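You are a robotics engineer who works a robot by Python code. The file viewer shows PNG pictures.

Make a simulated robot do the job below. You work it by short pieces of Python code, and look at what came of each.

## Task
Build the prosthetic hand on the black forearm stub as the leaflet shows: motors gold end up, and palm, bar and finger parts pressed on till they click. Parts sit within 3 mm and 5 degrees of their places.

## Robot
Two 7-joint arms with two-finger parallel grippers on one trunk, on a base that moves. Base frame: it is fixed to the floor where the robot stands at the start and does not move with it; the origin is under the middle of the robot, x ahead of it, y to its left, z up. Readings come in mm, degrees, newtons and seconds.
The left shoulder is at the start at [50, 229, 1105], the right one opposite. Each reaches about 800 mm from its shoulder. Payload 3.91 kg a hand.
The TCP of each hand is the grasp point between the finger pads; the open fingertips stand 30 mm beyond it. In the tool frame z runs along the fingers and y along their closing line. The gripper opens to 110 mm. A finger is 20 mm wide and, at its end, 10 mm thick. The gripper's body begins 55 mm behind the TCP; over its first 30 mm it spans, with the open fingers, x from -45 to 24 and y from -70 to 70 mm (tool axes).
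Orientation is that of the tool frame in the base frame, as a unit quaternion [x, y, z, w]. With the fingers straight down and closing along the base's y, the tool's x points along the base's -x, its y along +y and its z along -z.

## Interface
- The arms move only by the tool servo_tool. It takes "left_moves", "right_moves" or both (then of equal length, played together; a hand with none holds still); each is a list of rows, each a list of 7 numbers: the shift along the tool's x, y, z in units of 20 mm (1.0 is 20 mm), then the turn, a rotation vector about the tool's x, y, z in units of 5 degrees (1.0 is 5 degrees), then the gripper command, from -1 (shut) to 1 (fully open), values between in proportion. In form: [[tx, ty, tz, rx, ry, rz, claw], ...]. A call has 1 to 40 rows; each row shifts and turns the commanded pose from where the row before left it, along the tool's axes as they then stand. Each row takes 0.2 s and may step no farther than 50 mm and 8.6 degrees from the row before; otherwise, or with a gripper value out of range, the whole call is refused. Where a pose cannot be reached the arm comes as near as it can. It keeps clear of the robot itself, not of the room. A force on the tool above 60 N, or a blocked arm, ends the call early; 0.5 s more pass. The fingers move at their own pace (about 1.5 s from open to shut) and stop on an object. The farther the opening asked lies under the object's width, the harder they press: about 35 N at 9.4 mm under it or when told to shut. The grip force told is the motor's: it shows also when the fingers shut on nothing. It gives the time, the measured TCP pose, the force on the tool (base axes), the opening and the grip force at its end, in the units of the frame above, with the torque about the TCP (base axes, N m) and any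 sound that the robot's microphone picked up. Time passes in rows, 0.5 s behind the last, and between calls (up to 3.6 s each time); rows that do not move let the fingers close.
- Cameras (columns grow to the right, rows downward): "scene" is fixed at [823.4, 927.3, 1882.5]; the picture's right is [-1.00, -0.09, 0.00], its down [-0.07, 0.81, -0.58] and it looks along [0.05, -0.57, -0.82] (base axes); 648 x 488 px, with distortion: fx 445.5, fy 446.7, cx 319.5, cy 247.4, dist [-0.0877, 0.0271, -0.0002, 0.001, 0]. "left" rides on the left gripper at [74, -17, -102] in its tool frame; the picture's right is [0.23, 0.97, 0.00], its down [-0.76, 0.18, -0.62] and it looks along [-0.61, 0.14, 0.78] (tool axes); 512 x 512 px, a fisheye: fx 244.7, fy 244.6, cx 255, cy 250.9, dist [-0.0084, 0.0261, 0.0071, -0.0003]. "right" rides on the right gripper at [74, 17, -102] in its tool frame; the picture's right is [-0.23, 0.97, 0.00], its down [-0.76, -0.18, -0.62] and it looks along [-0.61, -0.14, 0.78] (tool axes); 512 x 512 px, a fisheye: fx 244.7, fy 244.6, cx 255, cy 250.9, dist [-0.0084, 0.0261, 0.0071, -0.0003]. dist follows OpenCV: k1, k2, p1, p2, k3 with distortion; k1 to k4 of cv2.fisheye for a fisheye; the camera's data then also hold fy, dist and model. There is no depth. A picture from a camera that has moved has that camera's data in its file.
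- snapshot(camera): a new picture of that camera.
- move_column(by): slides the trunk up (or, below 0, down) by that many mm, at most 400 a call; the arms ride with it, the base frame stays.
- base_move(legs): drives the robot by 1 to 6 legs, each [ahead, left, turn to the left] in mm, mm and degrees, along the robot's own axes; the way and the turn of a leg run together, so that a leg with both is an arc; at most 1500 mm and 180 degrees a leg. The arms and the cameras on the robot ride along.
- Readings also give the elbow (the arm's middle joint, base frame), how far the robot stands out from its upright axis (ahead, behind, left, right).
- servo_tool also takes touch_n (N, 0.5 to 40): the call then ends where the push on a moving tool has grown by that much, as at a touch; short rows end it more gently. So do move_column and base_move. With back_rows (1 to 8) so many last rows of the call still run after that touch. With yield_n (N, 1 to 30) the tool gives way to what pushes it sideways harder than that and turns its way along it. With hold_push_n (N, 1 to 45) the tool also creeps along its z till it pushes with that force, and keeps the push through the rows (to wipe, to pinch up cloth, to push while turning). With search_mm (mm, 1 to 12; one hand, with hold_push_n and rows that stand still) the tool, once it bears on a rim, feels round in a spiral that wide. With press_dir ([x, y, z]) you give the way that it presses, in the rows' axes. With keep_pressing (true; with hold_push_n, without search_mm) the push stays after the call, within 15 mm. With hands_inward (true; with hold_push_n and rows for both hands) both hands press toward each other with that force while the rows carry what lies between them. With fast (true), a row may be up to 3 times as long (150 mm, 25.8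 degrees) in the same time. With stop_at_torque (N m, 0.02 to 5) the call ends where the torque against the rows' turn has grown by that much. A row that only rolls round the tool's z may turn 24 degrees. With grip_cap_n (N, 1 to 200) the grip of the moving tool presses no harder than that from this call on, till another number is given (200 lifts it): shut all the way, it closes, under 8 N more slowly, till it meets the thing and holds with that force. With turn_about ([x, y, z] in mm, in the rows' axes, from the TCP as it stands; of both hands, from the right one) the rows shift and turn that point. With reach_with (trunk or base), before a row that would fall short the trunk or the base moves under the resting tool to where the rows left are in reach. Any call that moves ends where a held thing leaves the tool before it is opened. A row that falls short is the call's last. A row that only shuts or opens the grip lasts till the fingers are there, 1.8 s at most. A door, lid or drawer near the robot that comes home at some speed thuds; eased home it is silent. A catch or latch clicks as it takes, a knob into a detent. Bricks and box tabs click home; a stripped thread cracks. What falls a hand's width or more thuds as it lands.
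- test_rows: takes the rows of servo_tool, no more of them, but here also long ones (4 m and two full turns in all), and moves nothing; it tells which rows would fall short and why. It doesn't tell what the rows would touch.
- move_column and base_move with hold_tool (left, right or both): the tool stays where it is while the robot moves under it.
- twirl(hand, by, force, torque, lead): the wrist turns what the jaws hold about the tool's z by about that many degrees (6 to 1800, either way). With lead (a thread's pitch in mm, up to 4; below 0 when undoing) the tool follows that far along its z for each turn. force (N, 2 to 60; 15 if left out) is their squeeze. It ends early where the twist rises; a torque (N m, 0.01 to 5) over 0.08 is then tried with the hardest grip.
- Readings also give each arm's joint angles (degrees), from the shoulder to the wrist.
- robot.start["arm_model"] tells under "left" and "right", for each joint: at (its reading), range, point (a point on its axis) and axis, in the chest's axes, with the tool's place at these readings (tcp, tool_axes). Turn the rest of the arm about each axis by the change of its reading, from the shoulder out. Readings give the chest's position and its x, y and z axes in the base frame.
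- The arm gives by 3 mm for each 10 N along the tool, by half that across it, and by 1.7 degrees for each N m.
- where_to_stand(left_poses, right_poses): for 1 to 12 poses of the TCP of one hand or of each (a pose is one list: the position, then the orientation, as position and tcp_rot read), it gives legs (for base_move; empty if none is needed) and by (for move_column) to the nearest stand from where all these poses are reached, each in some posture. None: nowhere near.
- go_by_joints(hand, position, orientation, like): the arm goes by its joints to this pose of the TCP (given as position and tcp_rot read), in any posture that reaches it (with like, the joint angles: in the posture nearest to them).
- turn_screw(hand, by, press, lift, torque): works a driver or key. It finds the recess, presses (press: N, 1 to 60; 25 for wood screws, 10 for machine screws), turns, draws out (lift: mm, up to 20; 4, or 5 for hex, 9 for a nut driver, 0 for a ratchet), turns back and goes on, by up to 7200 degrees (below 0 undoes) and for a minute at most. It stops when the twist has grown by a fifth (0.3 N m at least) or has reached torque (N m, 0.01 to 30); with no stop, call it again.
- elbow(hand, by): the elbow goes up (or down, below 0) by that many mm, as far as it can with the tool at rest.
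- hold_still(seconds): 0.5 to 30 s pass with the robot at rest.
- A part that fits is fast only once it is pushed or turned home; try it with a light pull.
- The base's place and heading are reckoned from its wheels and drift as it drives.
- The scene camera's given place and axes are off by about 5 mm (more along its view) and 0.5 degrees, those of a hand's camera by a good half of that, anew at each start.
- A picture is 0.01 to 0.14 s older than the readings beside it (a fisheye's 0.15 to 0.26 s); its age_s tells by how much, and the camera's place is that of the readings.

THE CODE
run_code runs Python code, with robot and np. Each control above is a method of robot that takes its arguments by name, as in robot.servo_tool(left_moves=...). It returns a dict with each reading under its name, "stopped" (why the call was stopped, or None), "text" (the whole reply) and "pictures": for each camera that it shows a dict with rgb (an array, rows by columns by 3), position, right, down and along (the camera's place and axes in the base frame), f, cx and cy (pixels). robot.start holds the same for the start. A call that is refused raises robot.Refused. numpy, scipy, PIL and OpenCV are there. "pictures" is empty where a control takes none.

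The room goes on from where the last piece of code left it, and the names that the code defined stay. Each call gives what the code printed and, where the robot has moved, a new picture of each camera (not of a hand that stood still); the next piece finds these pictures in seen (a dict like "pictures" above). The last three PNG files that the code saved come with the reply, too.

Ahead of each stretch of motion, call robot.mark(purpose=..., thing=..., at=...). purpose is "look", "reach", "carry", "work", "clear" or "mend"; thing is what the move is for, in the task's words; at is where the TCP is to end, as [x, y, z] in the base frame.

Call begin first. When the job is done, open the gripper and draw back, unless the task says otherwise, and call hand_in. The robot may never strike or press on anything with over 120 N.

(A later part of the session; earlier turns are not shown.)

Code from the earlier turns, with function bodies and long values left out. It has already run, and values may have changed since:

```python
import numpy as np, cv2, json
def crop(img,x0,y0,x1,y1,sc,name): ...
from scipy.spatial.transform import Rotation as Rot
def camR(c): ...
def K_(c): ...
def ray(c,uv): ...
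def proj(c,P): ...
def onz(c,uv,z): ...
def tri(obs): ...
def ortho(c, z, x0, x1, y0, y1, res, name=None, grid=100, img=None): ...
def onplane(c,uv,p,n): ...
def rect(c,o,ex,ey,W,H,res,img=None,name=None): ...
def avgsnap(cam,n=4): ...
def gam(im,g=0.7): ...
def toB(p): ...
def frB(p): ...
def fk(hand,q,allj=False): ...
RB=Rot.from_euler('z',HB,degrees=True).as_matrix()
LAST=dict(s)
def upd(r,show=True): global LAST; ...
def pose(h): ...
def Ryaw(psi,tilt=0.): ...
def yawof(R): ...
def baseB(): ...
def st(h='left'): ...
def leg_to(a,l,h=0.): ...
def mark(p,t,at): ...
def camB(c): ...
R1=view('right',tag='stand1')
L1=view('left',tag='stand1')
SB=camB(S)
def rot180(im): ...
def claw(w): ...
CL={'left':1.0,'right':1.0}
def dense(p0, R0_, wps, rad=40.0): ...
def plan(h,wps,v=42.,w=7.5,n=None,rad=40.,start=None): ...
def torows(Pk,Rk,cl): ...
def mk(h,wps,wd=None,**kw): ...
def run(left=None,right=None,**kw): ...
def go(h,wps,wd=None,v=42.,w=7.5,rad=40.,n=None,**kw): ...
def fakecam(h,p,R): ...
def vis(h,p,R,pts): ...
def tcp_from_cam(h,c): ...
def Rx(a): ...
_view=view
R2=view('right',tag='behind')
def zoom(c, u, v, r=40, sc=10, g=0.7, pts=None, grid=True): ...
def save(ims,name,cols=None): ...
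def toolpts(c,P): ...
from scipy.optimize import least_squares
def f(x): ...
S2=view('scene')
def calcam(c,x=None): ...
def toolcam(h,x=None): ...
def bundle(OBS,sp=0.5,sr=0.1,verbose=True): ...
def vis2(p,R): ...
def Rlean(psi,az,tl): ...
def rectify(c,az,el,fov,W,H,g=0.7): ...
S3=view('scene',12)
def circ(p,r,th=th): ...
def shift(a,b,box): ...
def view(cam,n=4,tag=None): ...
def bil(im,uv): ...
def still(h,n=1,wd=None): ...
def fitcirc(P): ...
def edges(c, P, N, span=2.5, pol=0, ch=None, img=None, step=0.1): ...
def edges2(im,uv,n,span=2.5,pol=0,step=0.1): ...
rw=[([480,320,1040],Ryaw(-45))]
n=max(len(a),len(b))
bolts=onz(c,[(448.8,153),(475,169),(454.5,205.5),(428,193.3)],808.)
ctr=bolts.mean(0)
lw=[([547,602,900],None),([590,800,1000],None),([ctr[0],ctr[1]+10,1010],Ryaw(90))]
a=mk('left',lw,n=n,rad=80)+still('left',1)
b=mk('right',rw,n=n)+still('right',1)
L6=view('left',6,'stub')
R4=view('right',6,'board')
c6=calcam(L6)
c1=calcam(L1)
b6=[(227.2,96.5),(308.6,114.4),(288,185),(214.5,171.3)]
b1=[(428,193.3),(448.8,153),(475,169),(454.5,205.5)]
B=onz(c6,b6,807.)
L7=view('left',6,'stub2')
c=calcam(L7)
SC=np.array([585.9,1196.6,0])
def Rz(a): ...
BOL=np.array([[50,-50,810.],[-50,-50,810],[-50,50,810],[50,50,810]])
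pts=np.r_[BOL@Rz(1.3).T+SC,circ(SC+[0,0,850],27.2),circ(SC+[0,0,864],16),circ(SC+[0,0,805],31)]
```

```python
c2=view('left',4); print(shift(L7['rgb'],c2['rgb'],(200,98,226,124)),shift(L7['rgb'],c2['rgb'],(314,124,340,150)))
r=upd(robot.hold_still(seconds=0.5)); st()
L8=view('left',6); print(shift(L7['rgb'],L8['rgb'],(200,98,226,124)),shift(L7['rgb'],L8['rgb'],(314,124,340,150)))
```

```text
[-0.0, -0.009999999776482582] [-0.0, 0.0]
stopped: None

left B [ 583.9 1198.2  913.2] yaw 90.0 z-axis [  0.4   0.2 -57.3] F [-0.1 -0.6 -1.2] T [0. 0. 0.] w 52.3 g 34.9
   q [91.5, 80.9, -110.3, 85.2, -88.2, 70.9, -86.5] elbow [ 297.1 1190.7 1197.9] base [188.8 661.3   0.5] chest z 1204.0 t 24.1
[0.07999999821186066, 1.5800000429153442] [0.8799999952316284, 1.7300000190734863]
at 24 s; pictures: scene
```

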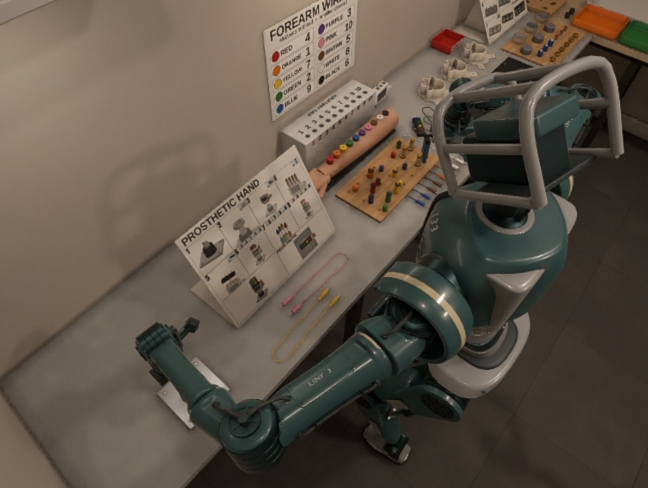

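```python
def go(h,wps,wd=None,v=42.,w=7.5,rad=40.,n=None,settle=0,**kw):
    rows=mk(h,wps,wd,v=v,w=w,rad=rad,n=n); rows+=[[0,0,0,0,0,0,rows[-1][6]] for _ in range(settle)]
    r=run(**{h:rows},**kw); st(h); return r
def gripmask(c,extra=None):
    # True where the world is seen (left camera): not gripper body or fingers
    m=np.zeros((512,512),np.uint8); cv2.circle(m,(255,251),272,1,-1)
    cv2.fillPoly(m,[np.array([(105,260),(385,305),(420,315),(445,420),(380,512),(140,512),(45,400),(80,305)])],0)
    ct=toolcam('left'); w=c['w']
    for sg in(-1,1):
        for (z0,z1,t,hw) in((31.5,8,11.5,11.5),(10,-70,19,13.5)):
            P=np.array([[x,sg*(w/2+y),z] for x in(-hw,hw) for y in(-1.5,t) for z in(z0,z1)])
            cv2.fillConvexPoly(m,cv2.convexHull(proj(ct,P).astype(np.int32)),0)
    if extra is not None:
        for P in extra: cv2.fillConvexPoly(m,cv2.convexHull(np.round(proj(ct,P)).astype(np.int32)),0)
    return cv2.erode(m,np.ones((5,5),np.uint8))>0
def inmask(m,uv):
    ok=(uv>3).all(1)&(uv<508).all(1); ui=np.clip(np.round(uv),0,511).astype(int); return ok&m[ui[:,1],ui[:,0]]
def seg(A,B_,n,N):
    t=np.linspace(0,1,n)[:,None]; return np.array(A,float)*(1-t)+np.array(B_,float)*t, np.tile(np.array(N,float),(n,1))
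def arc(p,r,az0,half,n):
    t=az0+np.linspace(-half,half,n); N=np.stack([np.cos(t),np.sin(t),0*t],1); return np.array(p,float)+r*N,N
def sil(C,p,r0,z0,r1,z1,n):
    # silhouette lines of an upright cone frustum at p seen from C
    d=C[:2]-np.array(p[:2]); D=np.linalg.norm(d); az=np.arctan2(d[1],d[0])
    rc=r0+(r1-r0)*(C[2]-z0)/(z1-z0); h=np.arccos(np.clip(rc/D,-1,1)); out=[]
    for sg in(-1,1):
        N=np.array([np.cos(az+sg*h),np.sin(az+sg*h),0]); out.append(seg(np.r_[p[:2],z0]+r0*N,np.r_[p[:2],z1]+r1*N,n,N))
    return out,az,h
def stubmodel(C,q):
    hp,zp,rb,rt,zt,rp,zq,hb,rbolt=q; E=[]
    E.append(seg([-hp+3,-hp,zp],[hp-3,-hp,zp],24,[0,-1,0])); E.append(seg([hp,-hp+3,zp],[hp,hp-3,zp],24,[1,0,0])); E.append(seg([-hp,-hp+3,zp],[-hp,hp-3,zp],24,[-1,0,0]))
    o,az,h=sil(C,[0,0],rb,zp,rt,zt,8); E+=o
    E.append(arc([0,0,zp],rb,az,h*0.97,24)); E.append(arc([0,0,zt],rt,az+np.pi,(np.pi-h)*0.97,20)); E.append(arc([0,0,zt],rt,az,h*0.7,12))
    for sx in(-1,1): E.append(arc([sx*hb,-hb,zp+1],rbolt,0,np.pi*15/16,16))
    return E
def edgefit(views,model,q0,qs,x0,xs,spans=(4,2.5,1.5,1.5),masks=None,minst=5,show=None,sig=0.35):
    # model(C_obj,q)->edges in object frame; x per view = (a,l,z,yaw,tilt_a,tilt_l) of the object
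    nq=len(q0); q0=np.array(q0,float); x0=np.array(x0,float).reshape(len(views),6); xs=np.broadcast_to(np.array(xs,float),x0.shape)
    cs=[calcam(v) for v in views]; masks=masks or [gripmask(v) for v in views]
    def Rof(x): return Rot.from_euler('xyz',[x[4],x[5],x[3]],degrees=True).as_matrix()
    def pts(c,x,q):
        R=Rof(x); E=model(R.T@(c['position']-x[:3]),q)
        return np.vstack([e[0] for e in E])@R.T+x[:3],np.vstack([e[1] for e in E])@R.T
    z=np.r_[q0,x0.ravel()]; z0=z.copy(); sd0=np.r_[np.array(qs,float),xs.ravel()]
    for sp in spans:
        D=[]
        for i,c in enumerate(cs):
            P,N=pts(c,z[nq+6*i:nq+6*i+6],z[:nq]); uv=proj(c,P); n=proj(c,P+0.3*N)-uv; n/=np.linalg.norm(n,axis=1)[:,None]
            e,s_=edges2(c['rgb'].astype(np.float32),uv,n,sp); ok=inmask(masks[i],uv)&(s_>minst); D.append((e,n,ok,s_))
        def f(z,det=False):
            r=[]
            for i,c in enumerate(cs):
                e,n,ok,s_=D[i]; P,_=pts(c,z[nq+6*i:nq+6*i+6],z[:nq]); r.append(((proj(c,P)-e)*n).sum(1)[ok])
            if det: return r
            r=np.concatenate(r)/sig; r=np.sign(r)*np.sqrt(np.log1p((r/1.5)**2))*1.5
            return np.r_[r,(z-z0)/sd0]
        r_=least_squares(f,z,x_scale=np.minimum(sd0,1)); z=r_.x
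    sd=np.sqrt(np.diag(np.linalg.inv(r_.jac.T@r_.jac))); rs=f(z,True)
    info=dict(sd=sd,n=[len(x) for x in rs],med=[round(float(np.median(np.abs(x))),2) for x in rs],inl=[round(float((np.abs(x)<0.7).mean()),2) for x in rs])
    if show:
        ims=[]
        for i,c in enumerate(cs):
            P,_=pts(c,z[nq+6*i:nq+6*i+6],z[:nq]); uv=proj(c,P)[D[i][2]]; lo,hi=uv.min(0),uv.max(0); rr=int((hi-lo).max()/2+10)
            ims.append(zoom(c,*((lo+hi)/2),rr,max(2,int((450 if len(cs)<3 else 300)/rr)),pts=uv))
        save(ims,show,min(len(ims),2 if len(ims)<5 else 3))
    return z[:nq],z[nq:].reshape(-1,6),info
ringhull=[np.r_[circ([0.7,0,19],27.5),circ([0.7,0,31],27.5)]]
q,X,info=edgefit([L6,L8],stubmodel,[62,6,31,27.2,50,16,64,50,4.5],[3,0.5,2,2,3,1,1,2,1],[[585.9,1196.6,800,1.3,0,0],[584,1197,800,1.3,0,0]],[5,5,1,1,.15,.15],masks=[gripmask(v,ringhull) for v in(L6,L8)],show='a.png')
print(np.round(q,2).tolist(),np.round(X,2).tolist(),info)
```

```text
[63.17, 6.07, 31.22, 27.46, 49.5, 16.0, 64.0, 49.07, 4.58] [[585.83, 1196.74, 799.64, 0.89, -0.15, 0.1], [582.46, 1198.0, 800.57, 0.94, 0.1, 0.11]] {'sd': array([0.2, 0.5, 0.1, 0.1, 0.6, 1. , 1. , 0.2, 0.1, 0.1, 0.2, 0.8, 0.1, 0.1, 0.1, 0.1, 0.3, 0.6, 0.1, 0.1, 0.1]), 'n': [170, 130], 'med': [0.12, 0.28], 'inl': [0.96, 0.95]}
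at 24 s; pictures: a.png
```

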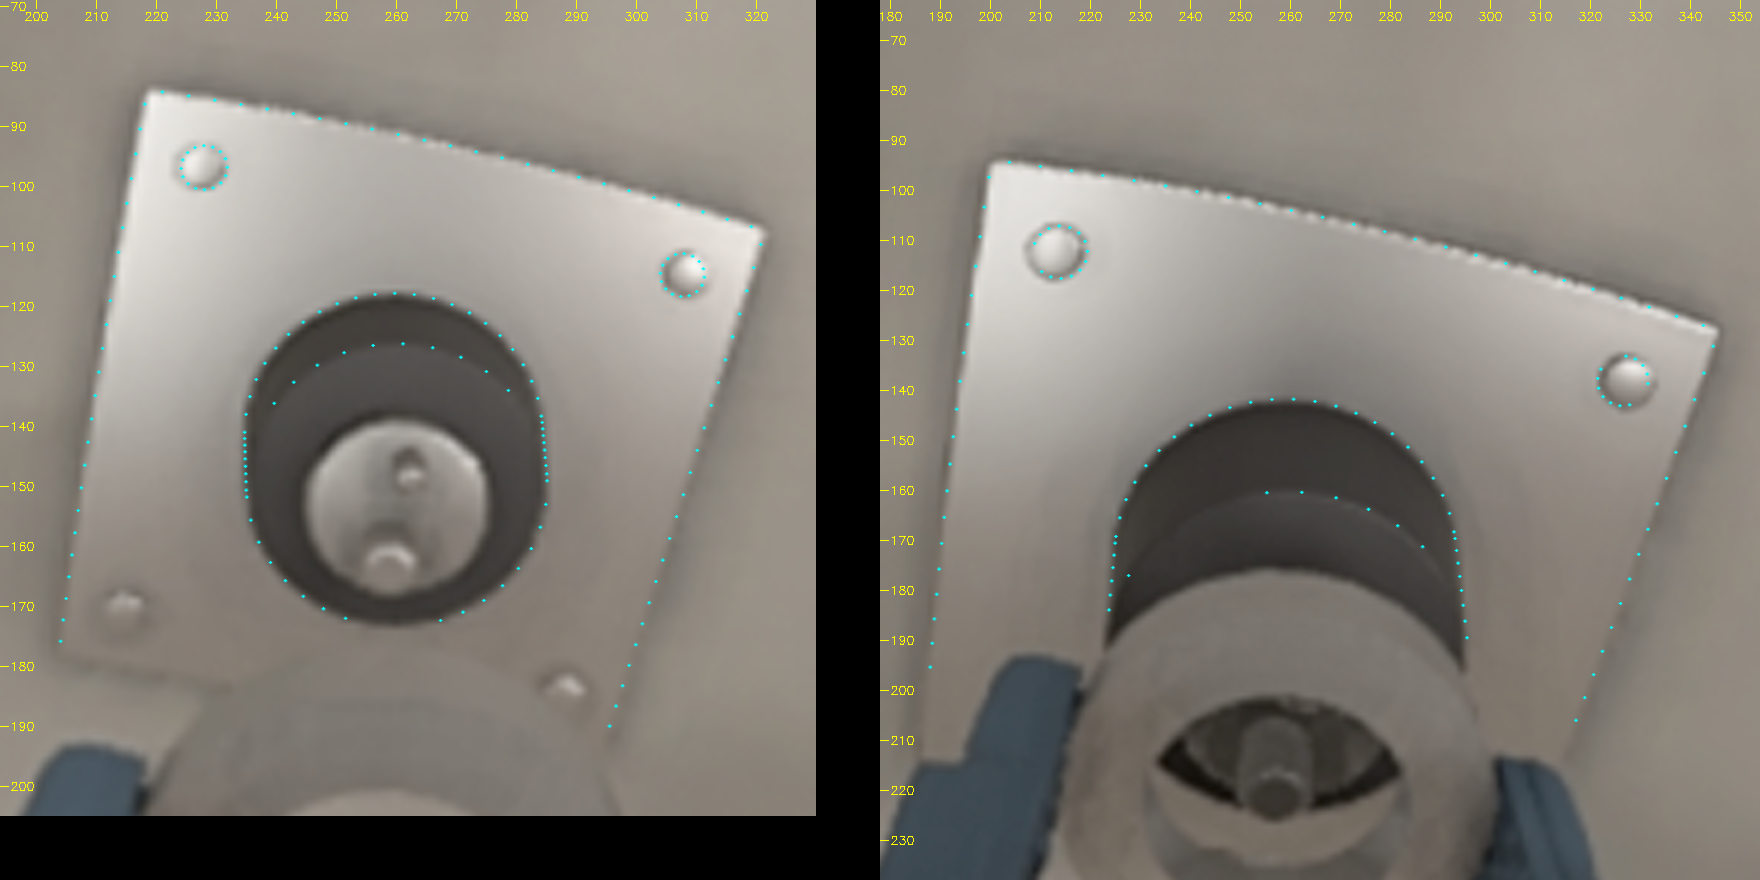

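```python
def rawpose(h): return toB(LAST[h+'_position']), RB.T@Rot.from_quat(LAST[h+'_tcp_rot']).as_matrix()
EST={h:rawpose(h) for h in('left','right')}
EST['left']=(EST['left'][0],Rot.from_matrix([EST['left'][1],Ryaw(90),L8['Rt']]).mean().as_matrix())
def pose(h): return EST[h][0].copy(),EST[h][1].copy()
def blendR(Ra,Rb,k): return Rot.from_rotvec(k*Rot.from_matrix(Rb@Ra.T).as_rotvec()).as_matrix()@Ra
def run(left=None,right=None,**kw):
    a={}
    if left is not None: a['left_moves']=left
    if right is not None: a['right_moves']=right
    r=robot.servo_tool(**a,**kw); upd(r)
    for h,rows in(('left',left),('right',right)):
        if rows is None: continue
        CL[h]=rows[-1][6]; p,R=pose(h); mv=0
        for x in rows: p=p+R@np.array(x[:3])*20; R=R@Rot.from_rotvec(np.radians(np.array(x[3:6])*5)).as_matrix(); mv+=np.linalg.norm(x[:3])*20
        pr,Rr=rawpose(h); dR=np.degrees(Rot.from_matrix(Rr@R.T).magnitude())
        free=r['stopped'] is None and 'hold_push_n' not in kw and 'yield_n' not in kw
        load=np.linalg.norm(LAST[h+'_contact_force'])>4
        k=0.35 if mv>15 else 0.1
        if not free or np.linalg.norm(pr-p)>5 and not load: p=pr
        elif not load: p=p+k*(pr-p)
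        if dR>1.2 and not load: R=Rr
        elif not load: R=blendR(R,Rr,0.7*k)
        EST[h]=(p,R)
    return r
def st(h='left'):
    p,R=rawpose(h); pe,Re=pose(h)
    print(h,'read',p,'est',pe,'yaw %.1f'%yawof(R),'zax',np.round(R[:2,2]*57.3,1),'F',toB(LAST[h+'_contact_force']),'T',np.round(toB(np.array(LAST[h+'_ft_torque'])*1000)),'w',LAST[h+'_width'],'g',LAST[h+'_gripper_force'])
    print('   q',LAST[h+'_joint angles'],'base',baseB(),'chest z',LAST['chest position'][2],'t',LAST['time'])
def upd(r,show=True):
    for k,v in r.items():
        if k!='pictures': LAST[k]=v
    if show:
        t=[x for x in r['text'].split('\n') if not any(x.startswith(k) for k in('time','left_','right_','trunk travel','robot x','stands out','chest ','left joints allow','right joints allow'))]
        if t: print('>>',' | '.join(t))
    return r
def view(cam,n=4,tag=None):
    c=_view(cam,n,tag)
    if cam!='scene': c['q']=LAST[cam+'_joint angles']
    return c
def rel(h,d,**kw): return go(h,[(pose(h)[0]+np.array(d,float),None)],**kw)
p,R=pose('left')
go('left',[(p+[-1.35,0.3,-8],None),(p+[-1.35,0.3,-36],None)],v=6,rad=2,touch_n=6)
```

```text
>> stopped in row 8 (left hand): the force on the tool changed by as much as was asked; the commanded pose now lies on the row's line, as far along as the tool got
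left read [ 585.1 1198.3  881.2] est [ 585.1 1198.3  881.2] yaw 90.0 zax [0.4 0.2] F [0.4 0.5 1.4] T [  5.  28. -30.] w 52.3 g 35.2
   q [87.2, 79.2, -111.4, 83.1, -87.6, 65.6, -86.9] base [188.7 661.3   0.5] chest z 1204.0 t 26.6
at 27 s; pictures: scene, left
```

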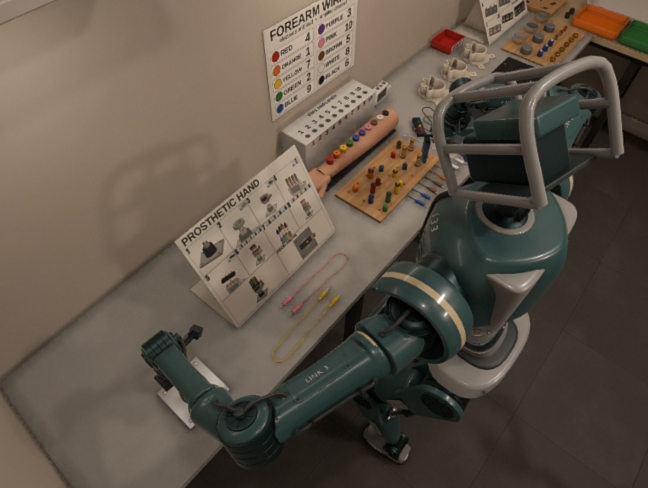

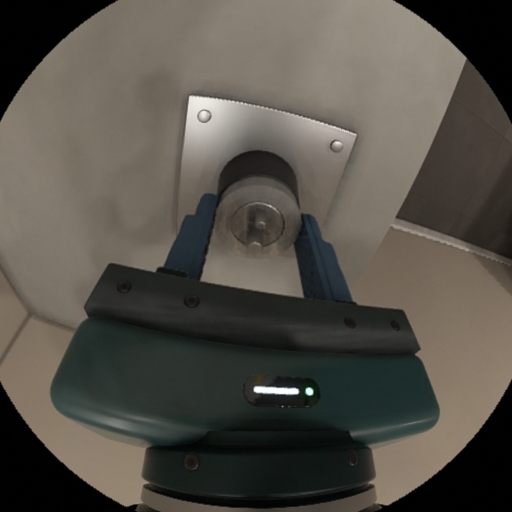

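```python
L9=view('left',6,'ringseat')
save(zoom(calcam(L9),258,222,45,10,0.6),'a.png')
c1r,c2r,c4r=calcam(R1),calcam(R2),calcam(R4)
save([zoom(c1r,268,265,40,6),zoom(c2r,310,235,40,6),zoom(S3,290,145,40,6),zoom(S3,365,90,40,6)],'b.png',2)
print('wall',onz(c2r,[(352,100),(350,170),(348,20)],800.), onz(c1r,[(290,283)],800.))
print('edge',onz(c2r,[(100,210),(108,120),(135,30)],800.), onz(c4r,[(255,110),(200,210),(300,35)],800.))
```

```text
wall [[ 992.5  771.4  800. ]
 [ 996.   600.1  800. ]
 [ 982.9 1026.7  800. ]] [1027.9  504.7  800. ]
edge [[462.7 458.9 800. ]
 [451.3 663.9 800. ]
 [458.5 915.8 800. ]] [[461.9 354.  800. ]
 [469.3 179.  800. ]
 [453.3 470.2 800. ]]
at 27 s; pictures: a.png, b.png
```

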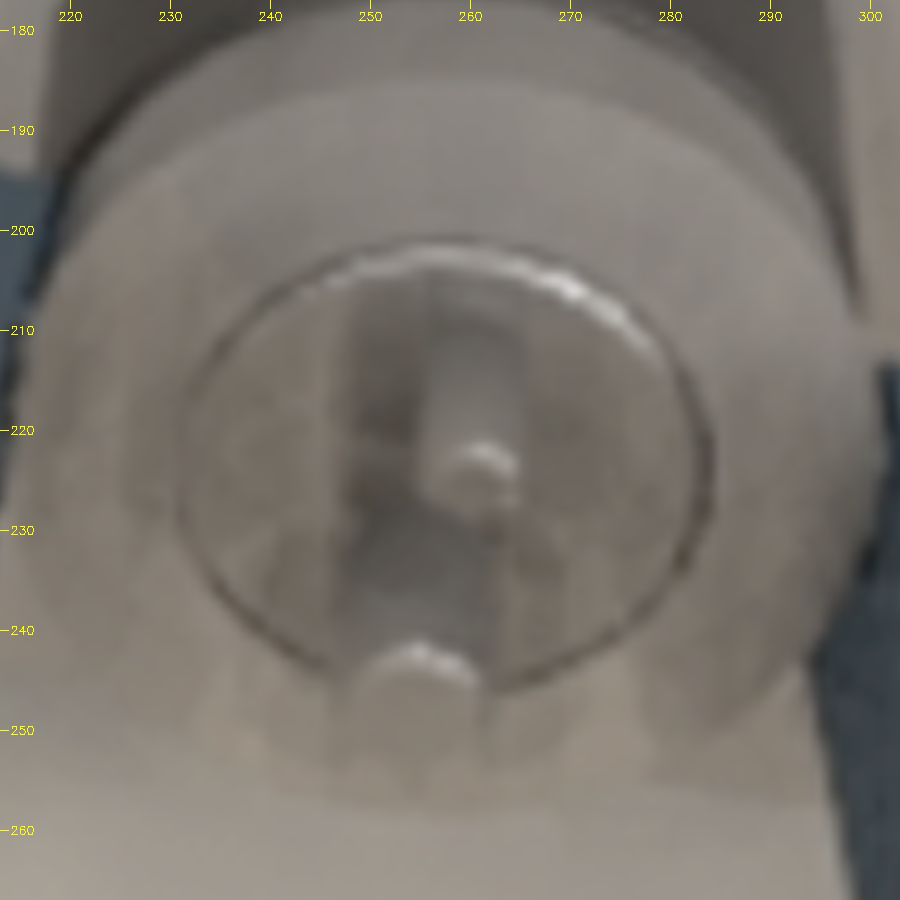

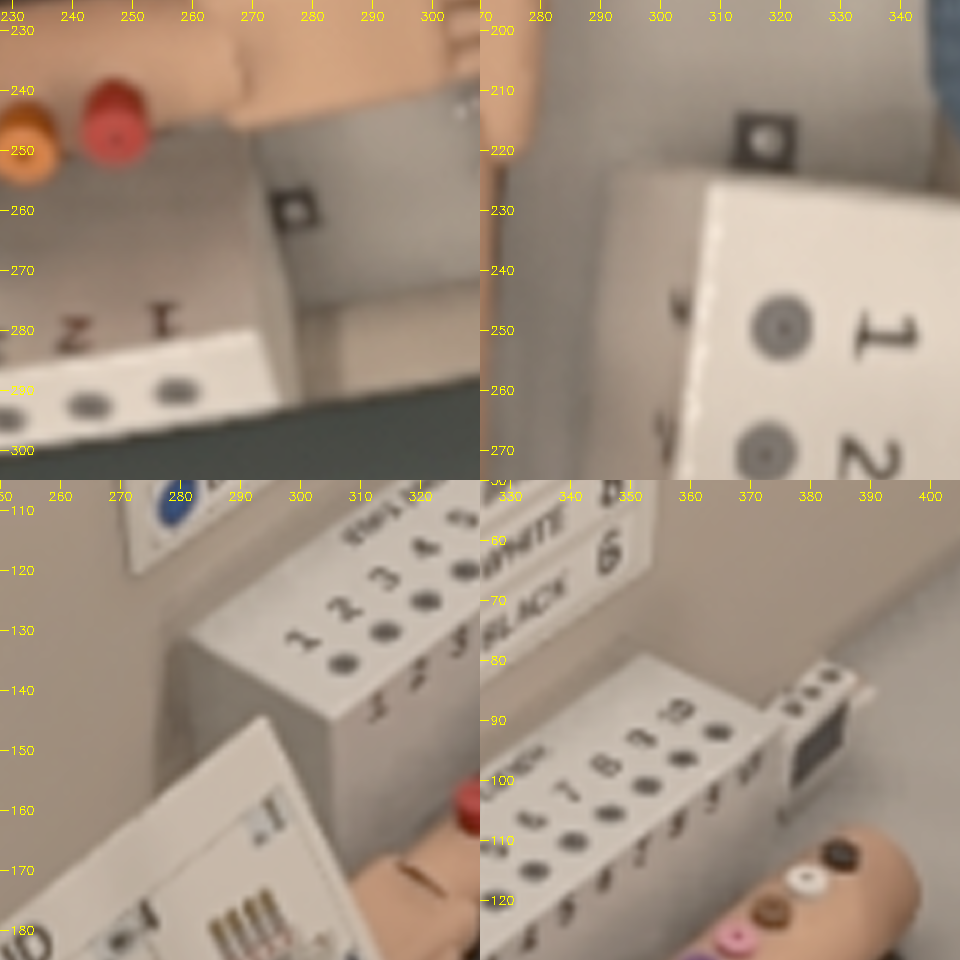

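```python
P,res_=tri([(c1r,(270.5,280)),(c2r,(308,225.7))]); print('amp front-left top',P,res_)
print('sock1',tri([(c1r,(257.6,290.5)),(c2r,(320.3,249.7))]))
print('foot',tri([(c1r,(277,260.3)),(c2r,(317.7,218.7))]))
zA=P[2]
for uv in[(305.3,145),(281,130.5),(352.3,78.7),(375.5,90.8),(307.2,135.7),(364.5,92)]: print(uv,onz(SB,uv,zA))
for z in(860.,870.,880.):
    print(z,onz(SB,[(377.2,88),(380.2,85.3),(383.3,82.6),(388,83),(382,79.7)],z).round(0).tolist())
print('wall scene',onz(SB,[(390,74),(420,54),(1,383),(150,256)],800.))
print('dark patch',onplane(SB,[(378.2,95),(386.6,86),(385.3,94),(376.7,102)],np.array([880.,0,0]),np.array([1.,0,0])))
```

```text
amp front-left top [878.8 467.6 921.9] [array([ 0.7, -0. ]), array([-0.3,  1. ])]
sock1 (array([903.8, 433.2, 923.6]), [array([ 0.5, -0. ]), array([-0.2,  0.7])])
foot (array([934.1, 482.4, 797.8]), [array([ 0.6, -0. ]), array([-0.2,  0.8])])
(305.3, 145) [861.3 448.4 921.9]
(281, 130.5) [967.9 447.7 921.9]
(352.3, 78.7) [967.8  70.5 921.9]
(375.5, 90.8) [860.4  74.2 921.9]
(307.2, 135.7) [885.9 411.6 921.9]
(364.5, 92) [885.7 105.6 921.9]
860.0 [[913.0, -19.0, 860.0], [914.0, -41.0, 860.0], [916.0, -63.0, 860.0], [900.0, -73.0, 860.0], [931.0, -75.0, 860.0]]
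870.0 [[905.0, -7.0, 870.0], [907.0, -28.0, 870.0], [908.0, -50.0, 870.0], [893.0, -60.0, 870.0], [923.0, -62.0, 870.0]]
880.0 [[898.0, 5.0, 880.0], [899.0, -16.0, 880.0], [900.0, -37.0, 880.0], [885.0, -47.0, 880.0], [915.0, -49.0, 880.0]]
wall scene [[ 975.9 -207.   800. ]
 [ 964.2 -420.4  800. ]
 [ 970.4 1502.4  800. ]
 [ 989.1 1004.9  800. ]]
dark patch [[880.   21.  865.8]
 [880.  -30.8 877.8]
 [880.  -29.2 843. ]
 [880.   25.6 837. ]]
at 27 s; pictures: none, as the robot has not moved
```

```python
c1l=calcam(L1)
save([zoom(c1r,290,30,70,4,0.5),zoom(c1l,250,30,70,4,0.5),zoom(c4r,235,30,70,4,0.5),zoom(c2r,90,110,70,4,0.5)],'a.png',2)
ct=toolcam('left')
for nm,uv in [('rail L',(108,265)),('rail L2',(86,315)),('rail R',(411,311)),('rail R2',(419,350)),('green L',(52,395)),('green R',(439,415))]:
    print(nm,[onplane(ct,uv,np.array([x,0,0.]),np.array([1.,0,0])).round(0).tolist() for x in(14,19,24)])
# right hand seen by the scene camera at the look pose
cS=dict(S2); p=np.array([779.8,462.3,1170.8]); Rr=R2['Rt']
off=np.array([-16,-17,0])
P=np.array([[0,sg*y,z] for sg in(-1,1) for y,z in((55,30),(65,30),(70,-55),(60,-55),(60,-80),(70,-80),(60,-100),(70,-100))])
save(zoom(cS,340,65,50,10,pts=proj(cS,p+off+P@Rr.T)),'b.png')
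```

```text
rail L [[14.0, -60.0, -47.0], [19.0, -56.0, -52.0], [24.0, -53.0, -56.0]]
rail L2 [[14.0, -57.0, -70.0], [19.0, -54.0, -72.0], [24.0, -51.0, -75.0]]
rail R [[14.0, 71.0, -47.0], [19.0, 63.0, -51.0], [24.0, 56.0, -56.0]]
rail R2 [[14.0, 64.0, -68.0], [19.0, 57.0, -71.0], [24.0, 51.0, -74.0]]
green L [[14.0, -57.0, -96.0], [19.0, -54.0, -96.0], [24.0, -51.0, -97.0]]
green R [[14.0, 61.0, -96.0], [19.0, 55.0, -97.0], [24.0, 48.0, -97.0]]
at 27 s; pictures: a.png, b.png
```

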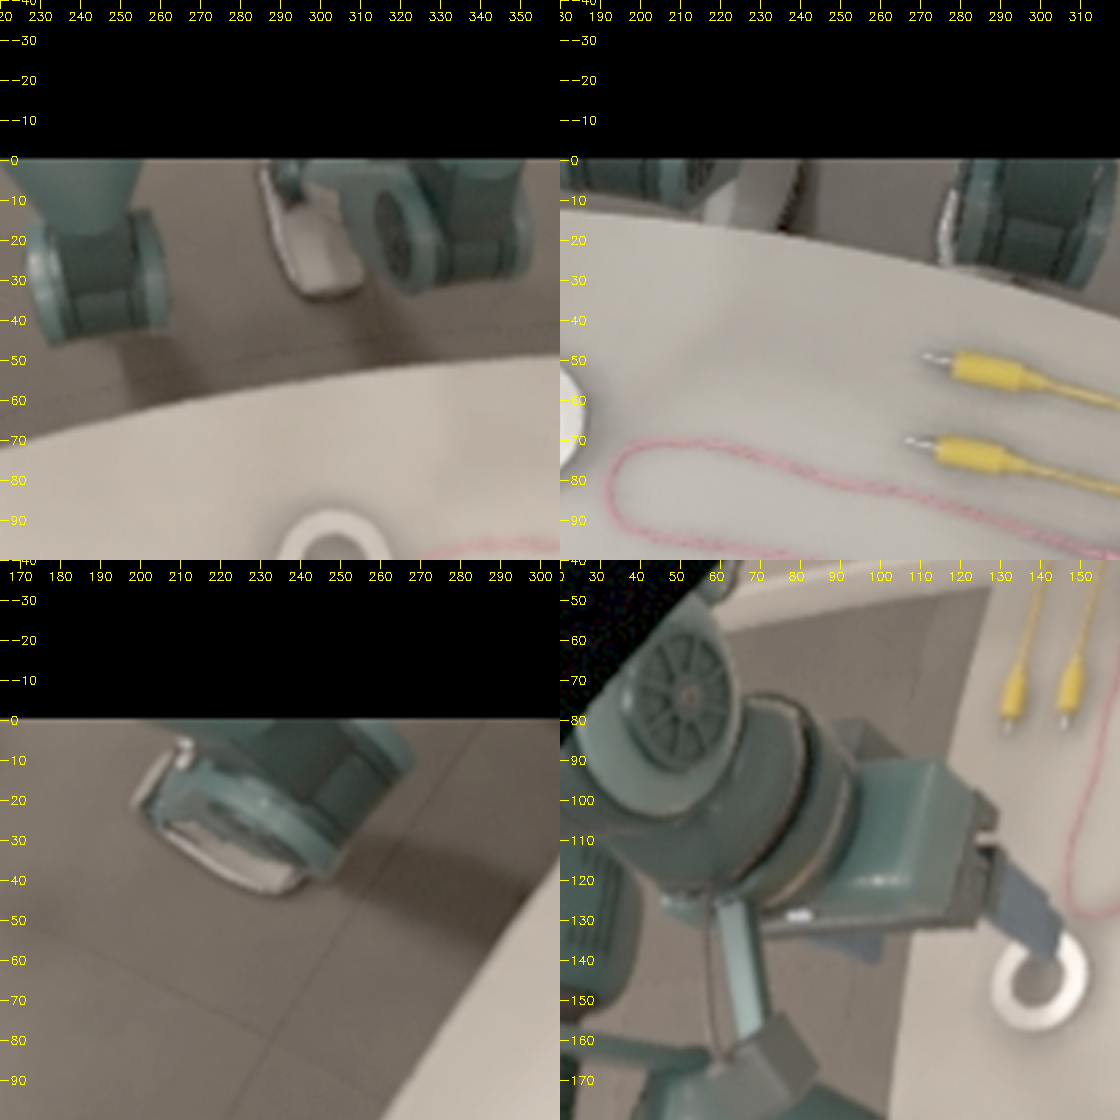

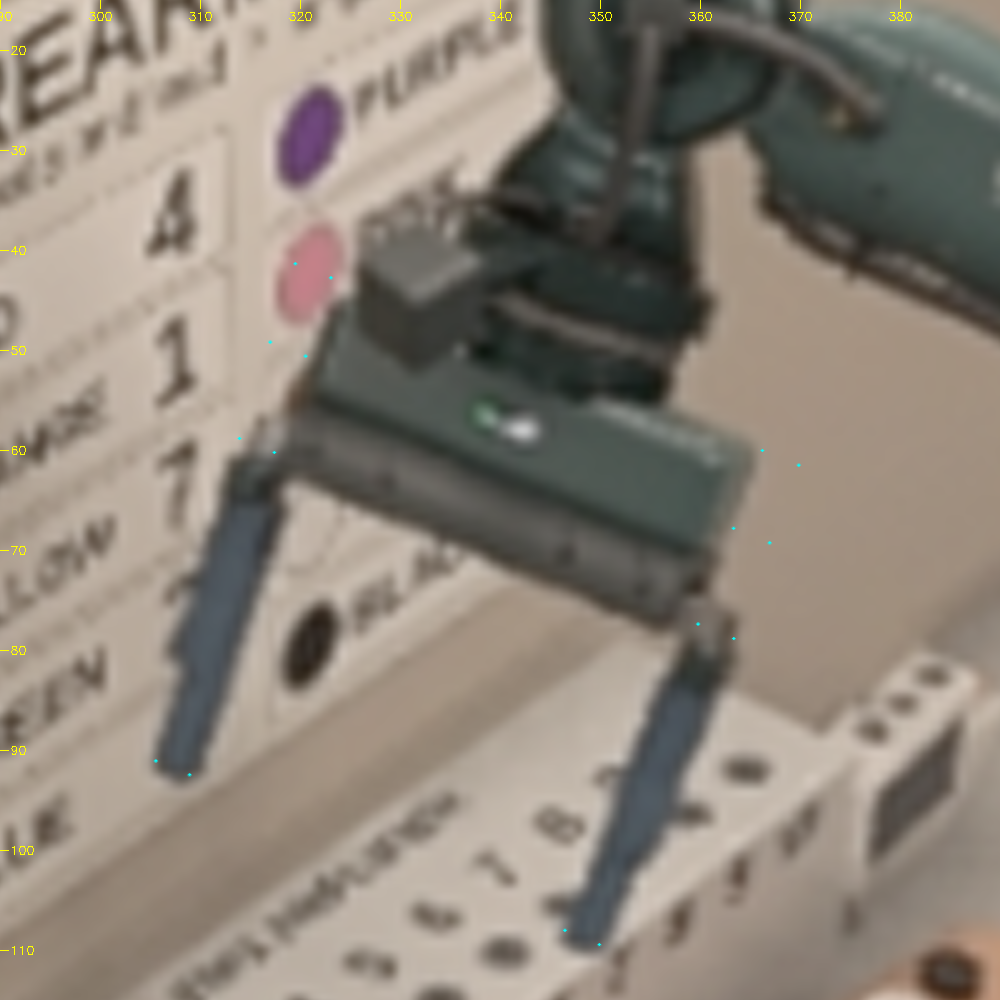

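```python
print('Rknee',tri([(c1r,(247,44)),(c4r,(256,29))])); print('Lknee',tri([(c1r,(338,31)),(c1l,(295,28))]))
mark('clear','wrist ring',[592,1000,1080])
p,R=pose('left')
rows=still('left',1,66)+mk('left',[(p+[0,0,70],None)],66,v=25)+still('left',2,66)
run(rows); st()
L10=view('left',6,'ringdone')
save(zoom(calcam(L10),258,185,50,9,0.7),'a.png')
```

```text
Rknee (array([356.9, 521.6, 409.2]), [array([-0.1,  1.2]), array([-1. , -1.1])])
Lknee (array([359.9, 807.3, 468.7]), [array([ 0. , -0.1]), array([-0.1,  0.1])])
left read [ 583.8 1200.6  950.7] est [ 584.7 1199.1  951. ] yaw 90.0 zax [0.4 0.2] F [-0.4 -0.1  0.5] T [-40.  21.   0.] w 66.5 g 0.1
   q [93.5, 83.1, -105.5, 87.1, -89.1, 77.7, -86.6] base [188.8 661.3   0.5] chest z 1204.0 t 28.3
at 28 s; pictures: scene, left, a.png
```

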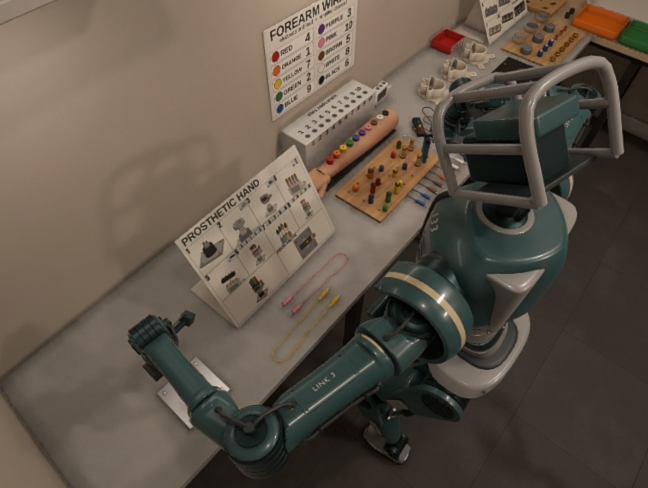

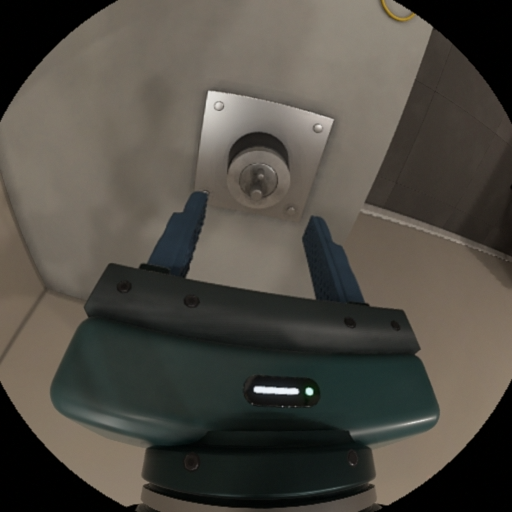

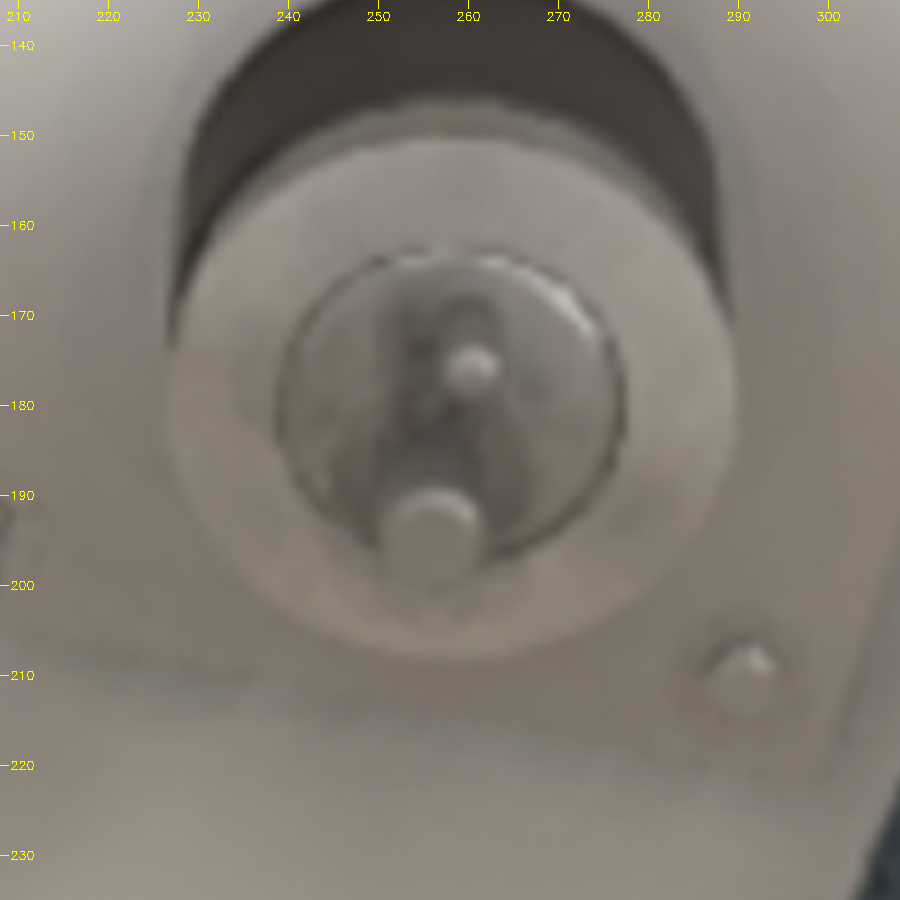

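```python
def drive(a,l,h):
    lg=leg_to(a,l,h); b0=baseB(); r=upd(robot.base_move(legs=[lg])); b1=baseB()
    for hd in('left','right'):
        pr,Rr=rawpose(hd); Rp=Rz(b1[2]-b0[2])@EST[hd][1]
        EST[hd]=(pr,blendR(Rp,Rr,0.3))
    print('drive',np.round(lg,1),'->',b1); return r
mark('reach','palm',[925,-5,880])
p,R=pose('left')
go('left',[(p+[0,-10,60],None),([580,990,1090],Ryaw(125))],52,rad=60)
drive(205,-60,-35); st()
L11=view('left',4,'palm0')
```

```text
left read [ 579.4  991.4 1089.8] est [ 579.8  990.5 1089.9] yaw 125.3 zax [-0.4 -0.1] F [1.  0.5 0.1] T [36.  1.  0.] w 52.3 g 0.0
   q [107.5, 70.5, -96.1, 113.3, -80.2, 97.6, -11.9] base [188.7 661.3   0.5] chest z 1204.5 t 30.5
>> stops so far: 1 | stopped in leg 1: the robot was blocked (the scanner: something stands in the base's way); the commanded pose is now the measured one
drive [ 233.1 -695.1  -35.5] -> [189.9 658.5   0. ]
left read [ 582.   986.  1090.5] est [ 582.   986.  1090.5] yaw 125.0 zax [-0.3 -0.2] F [ 0.3 -0.9  0.9] T [-50.   1.  30.] w 52.3 g 0.0
   q [107.5, 70.5, -96.0, 113.3, -80.2, 97.5, -12.1] base [189.9 658.5   0. ] chest z 1203.2 t 32.9
at 33 s; pictures: scene, right, left
```

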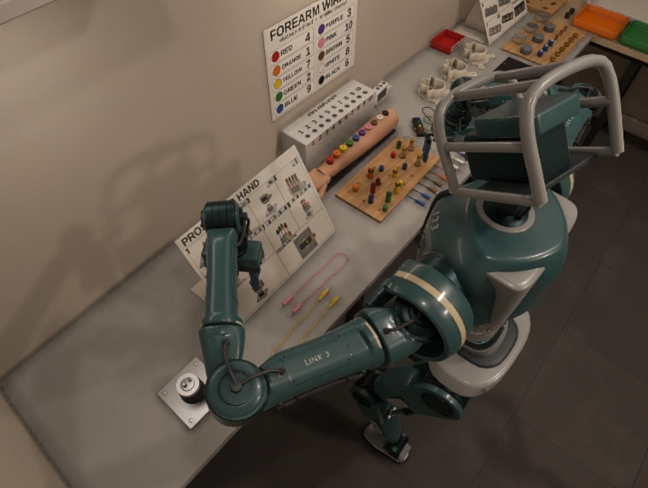

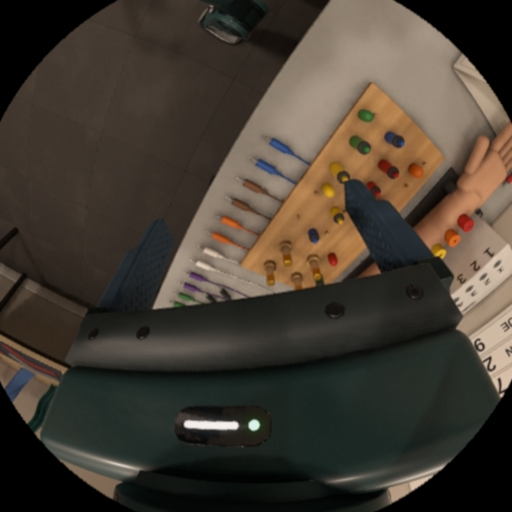

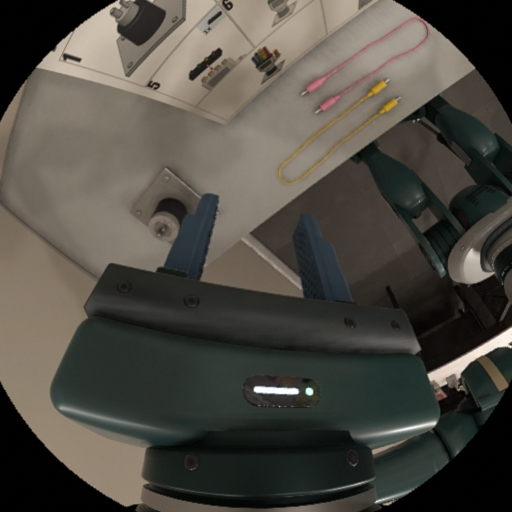

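```python
def legs_via(pts):
    b=baseB(); out=[]
    for a,l,h in pts:
        th=np.radians(h-b[2]); c,s_=np.cos(np.radians(b[2])),np.sin(np.radians(b[2]))
        D=np.array([[c,s_],[-s_,c]])@np.array([a-b[0],l-b[1]]); k=1 if abs(th)<1e-6 else (th/2)/np.sin(th/2)
        c,s_=np.cos(-th/2),np.sin(-th/2); v=k*np.array([[c,-s_],[s_,c]])@D
        out.append([float(v[0]),float(v[1]),float(np.degrees(th))]); b=np.array([a,l,h])
    return out
def drive(*pts):
    lg=legs_via(pts); b0=baseB(); r=upd(robot.base_move(legs=lg)); b1=baseB()
    for hd in('left','right'):
        pr,Rr=rawpose(hd); Rp=Rz(b1[2]-b0[2])@EST[hd][1]
        EST[hd]=(pr,blendR(Rp,Rr,0.3))
    print('drive',np.round(lg,1).tolist(),'->',b1,LAST['stands out']); return r
print(LAST['stands out'])
drive((160,380,0),(168,-30,-50)); st()
L11=view('left',4,'palm0')
```

```text
[479.0, 295.0, 578.0, 602.0]
>> stops so far: 1
drive [[-29.9, -278.5, 0.0], [186.4, -380.2, -50.0]] -> [169.2 -35.6 -49. ] [479.0, 295.0, 579.0, 602.0]
left read [ 674.9 -124.5 1090.3] est [ 674.9 -124.5 1090.3] yaw 75.8 zax [-0.3  0.2] F [-0.7 -0.4  0.3] T [-16. -12. -20.] w 52.3 g 0.1
   q [107.5, 70.5, -96.0, 113.3, -80.2, 97.5, -12.1] base [169.2 -35.6 -49. ] chest z 1203.9 t 39.6
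at 40 s; pictures: scene, right, left
```

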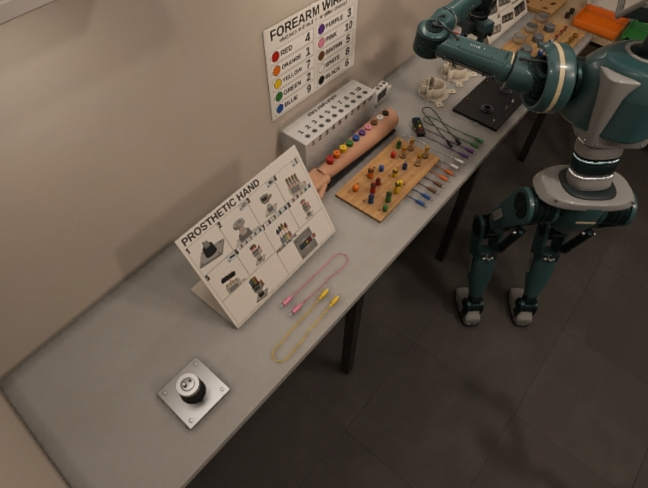

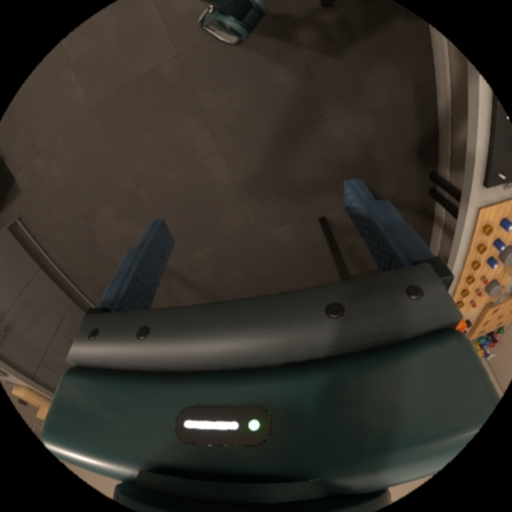

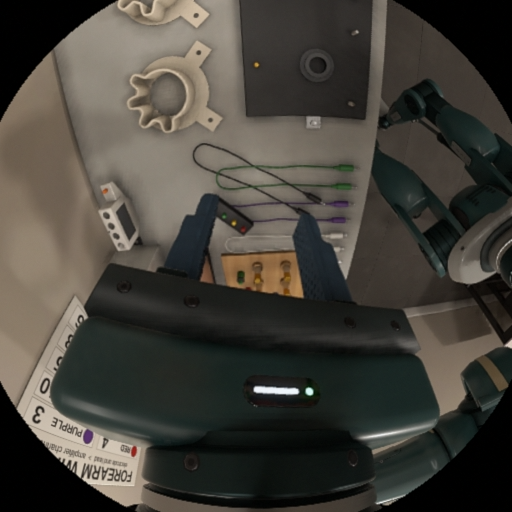

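```python
c=calcam(L11)
save([zoom(c,120,218,42,10)],'a.png')
save([zoom(c,235,218,30,12)],'b.png')
print('wall',onz(c,[(57,50),(70,120),(88,185)],800.))
print('edge',onz(c,[(385,40),(378,150),(355,240)],800.))
```

```text
wall [[1002.6 -325.7  800. ]
 [1007.3 -197.7  800. ]
 [1009.4  -63.9  800. ]]
edge [[ 473.3 -297.4  800. ]
 [ 460.8 -109.6  800. ]
 [ 467.3   86.3  800. ]]
at 40 s; pictures: a.png, b.png
```

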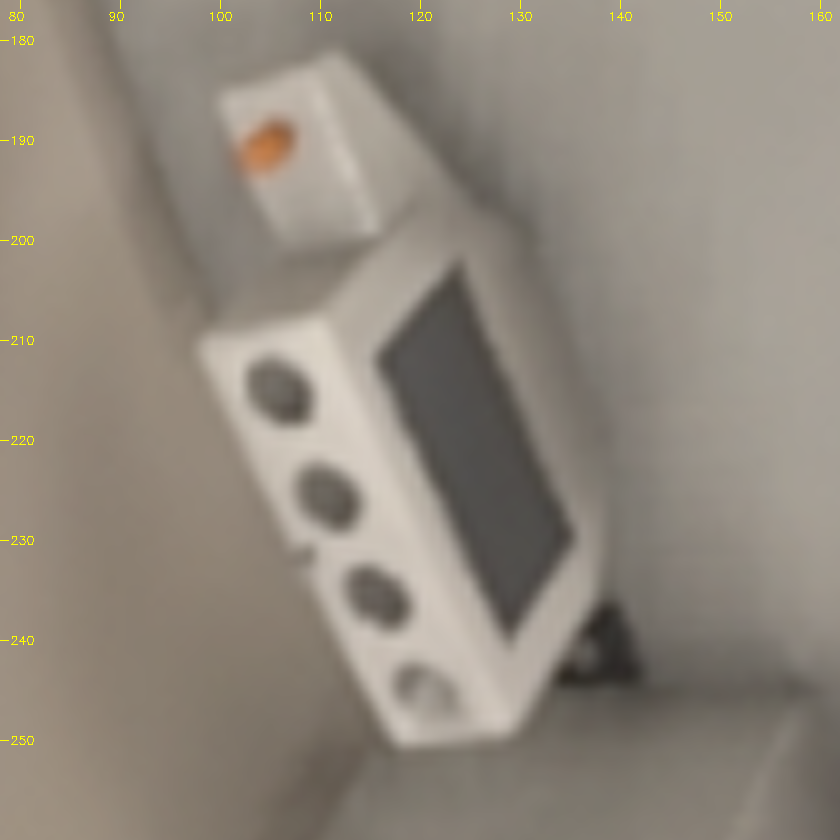

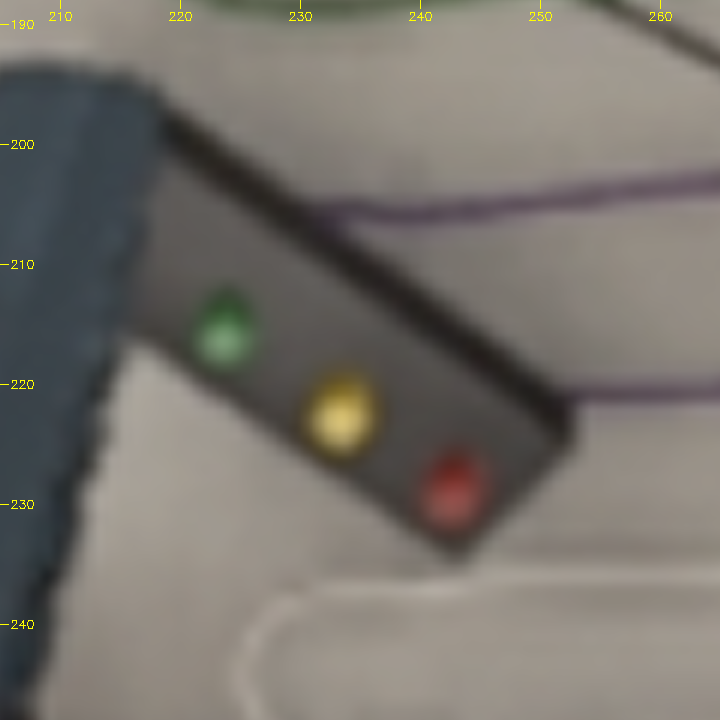

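```python
hol=[(106,215),(110.7,225.7),(115.7,235.7),(120.5,245)]; cor=[(97.5,210),(110.8,207.3),(129,249.5),(117.5,250.8)]
for z in (860.,870.,880.):
    print(z,onz(c,hol,z).round(1).tolist(),onz(c,cor,z).round(1).tolist())
print('amp corner',onz(c,(159.5,245),800.),'foot',onz(c,(137,241.5),803.))
print(robot.test_rows(left_moves=mk('left',[([905,-10,1010],Ryaw(90)),([925,-10,880],Ryaw(90))]))['text'])
```

```text
860.0 [[942.1, -23.9, 860.0], [940.5, -0.9, 860.0], [937.9, 21.6, 860.0], [935.3, 43.6, 860.0]] [[957.0, -35.6, 860.0], [925.9, -38.2, 860.0], [919.9, 54.9, 860.0], [948.2, 57.5, 860.0]]
870.0 [[934.1, -29.3, 870.0], [932.6, -7.0, 870.0], [930.0, 14.9, 870.0], [927.6, 36.2, 870.0]] [[948.6, -40.6, 870.0], [918.4, -43.1, 870.0], [912.6, 47.2, 870.0], [940.0, 49.7, 870.0]]
880.0 [[926.2, -34.7, 880.0], [924.6, -13.0, 880.0], [922.2, 8.1, 880.0], [919.8, 28.8, 880.0]] [[940.2, -45.7, 880.0], [910.9, -48.1, 880.0], [905.3, 39.4, 880.0], [931.9, 41.8, 880.0]]
amp corner [883.1  91.  800. ] foot [933.1  77.7 803. ]
every row is in reach
at 40 s; pictures: scene
```

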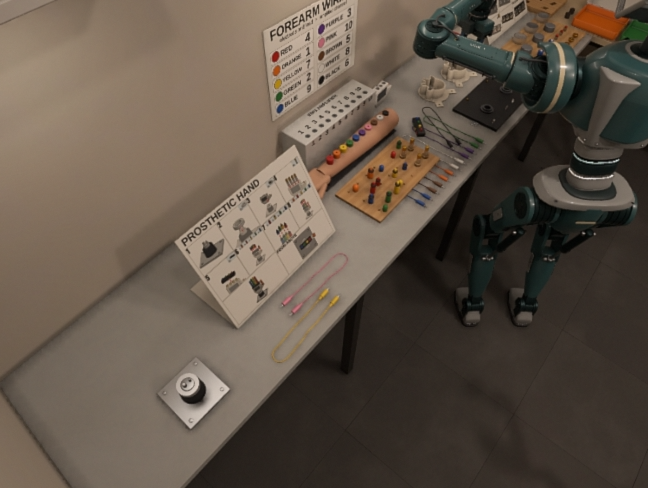

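```python
go('left',[([880,-15,1030],Ryaw(93)),([926,4,965],Ryaw(95.5))],52,rad=60,settle=2)
L12=view('left',6,'palm1'); c=calcam(L12)
save(zoom(c,258,170,75,7),'a.png')
```

```text
>> stops so far: 1
left read [924.5   4.2 966.7] est [925.5   4.1 965.6] yaw 95.2 zax [-0.2 -0.1] F [ 0.5 -0.4  0.2] T [ 17. -24. -10.] w 52.3 g 0.0
   q [89.1, 68.9, -100.0, 55.8, -83.9, 81.0, -49.3] base [169.1 -35.9 -49. ] chest z 1207.9 t 42.0
at 42 s; pictures: scene, left, a.png
```

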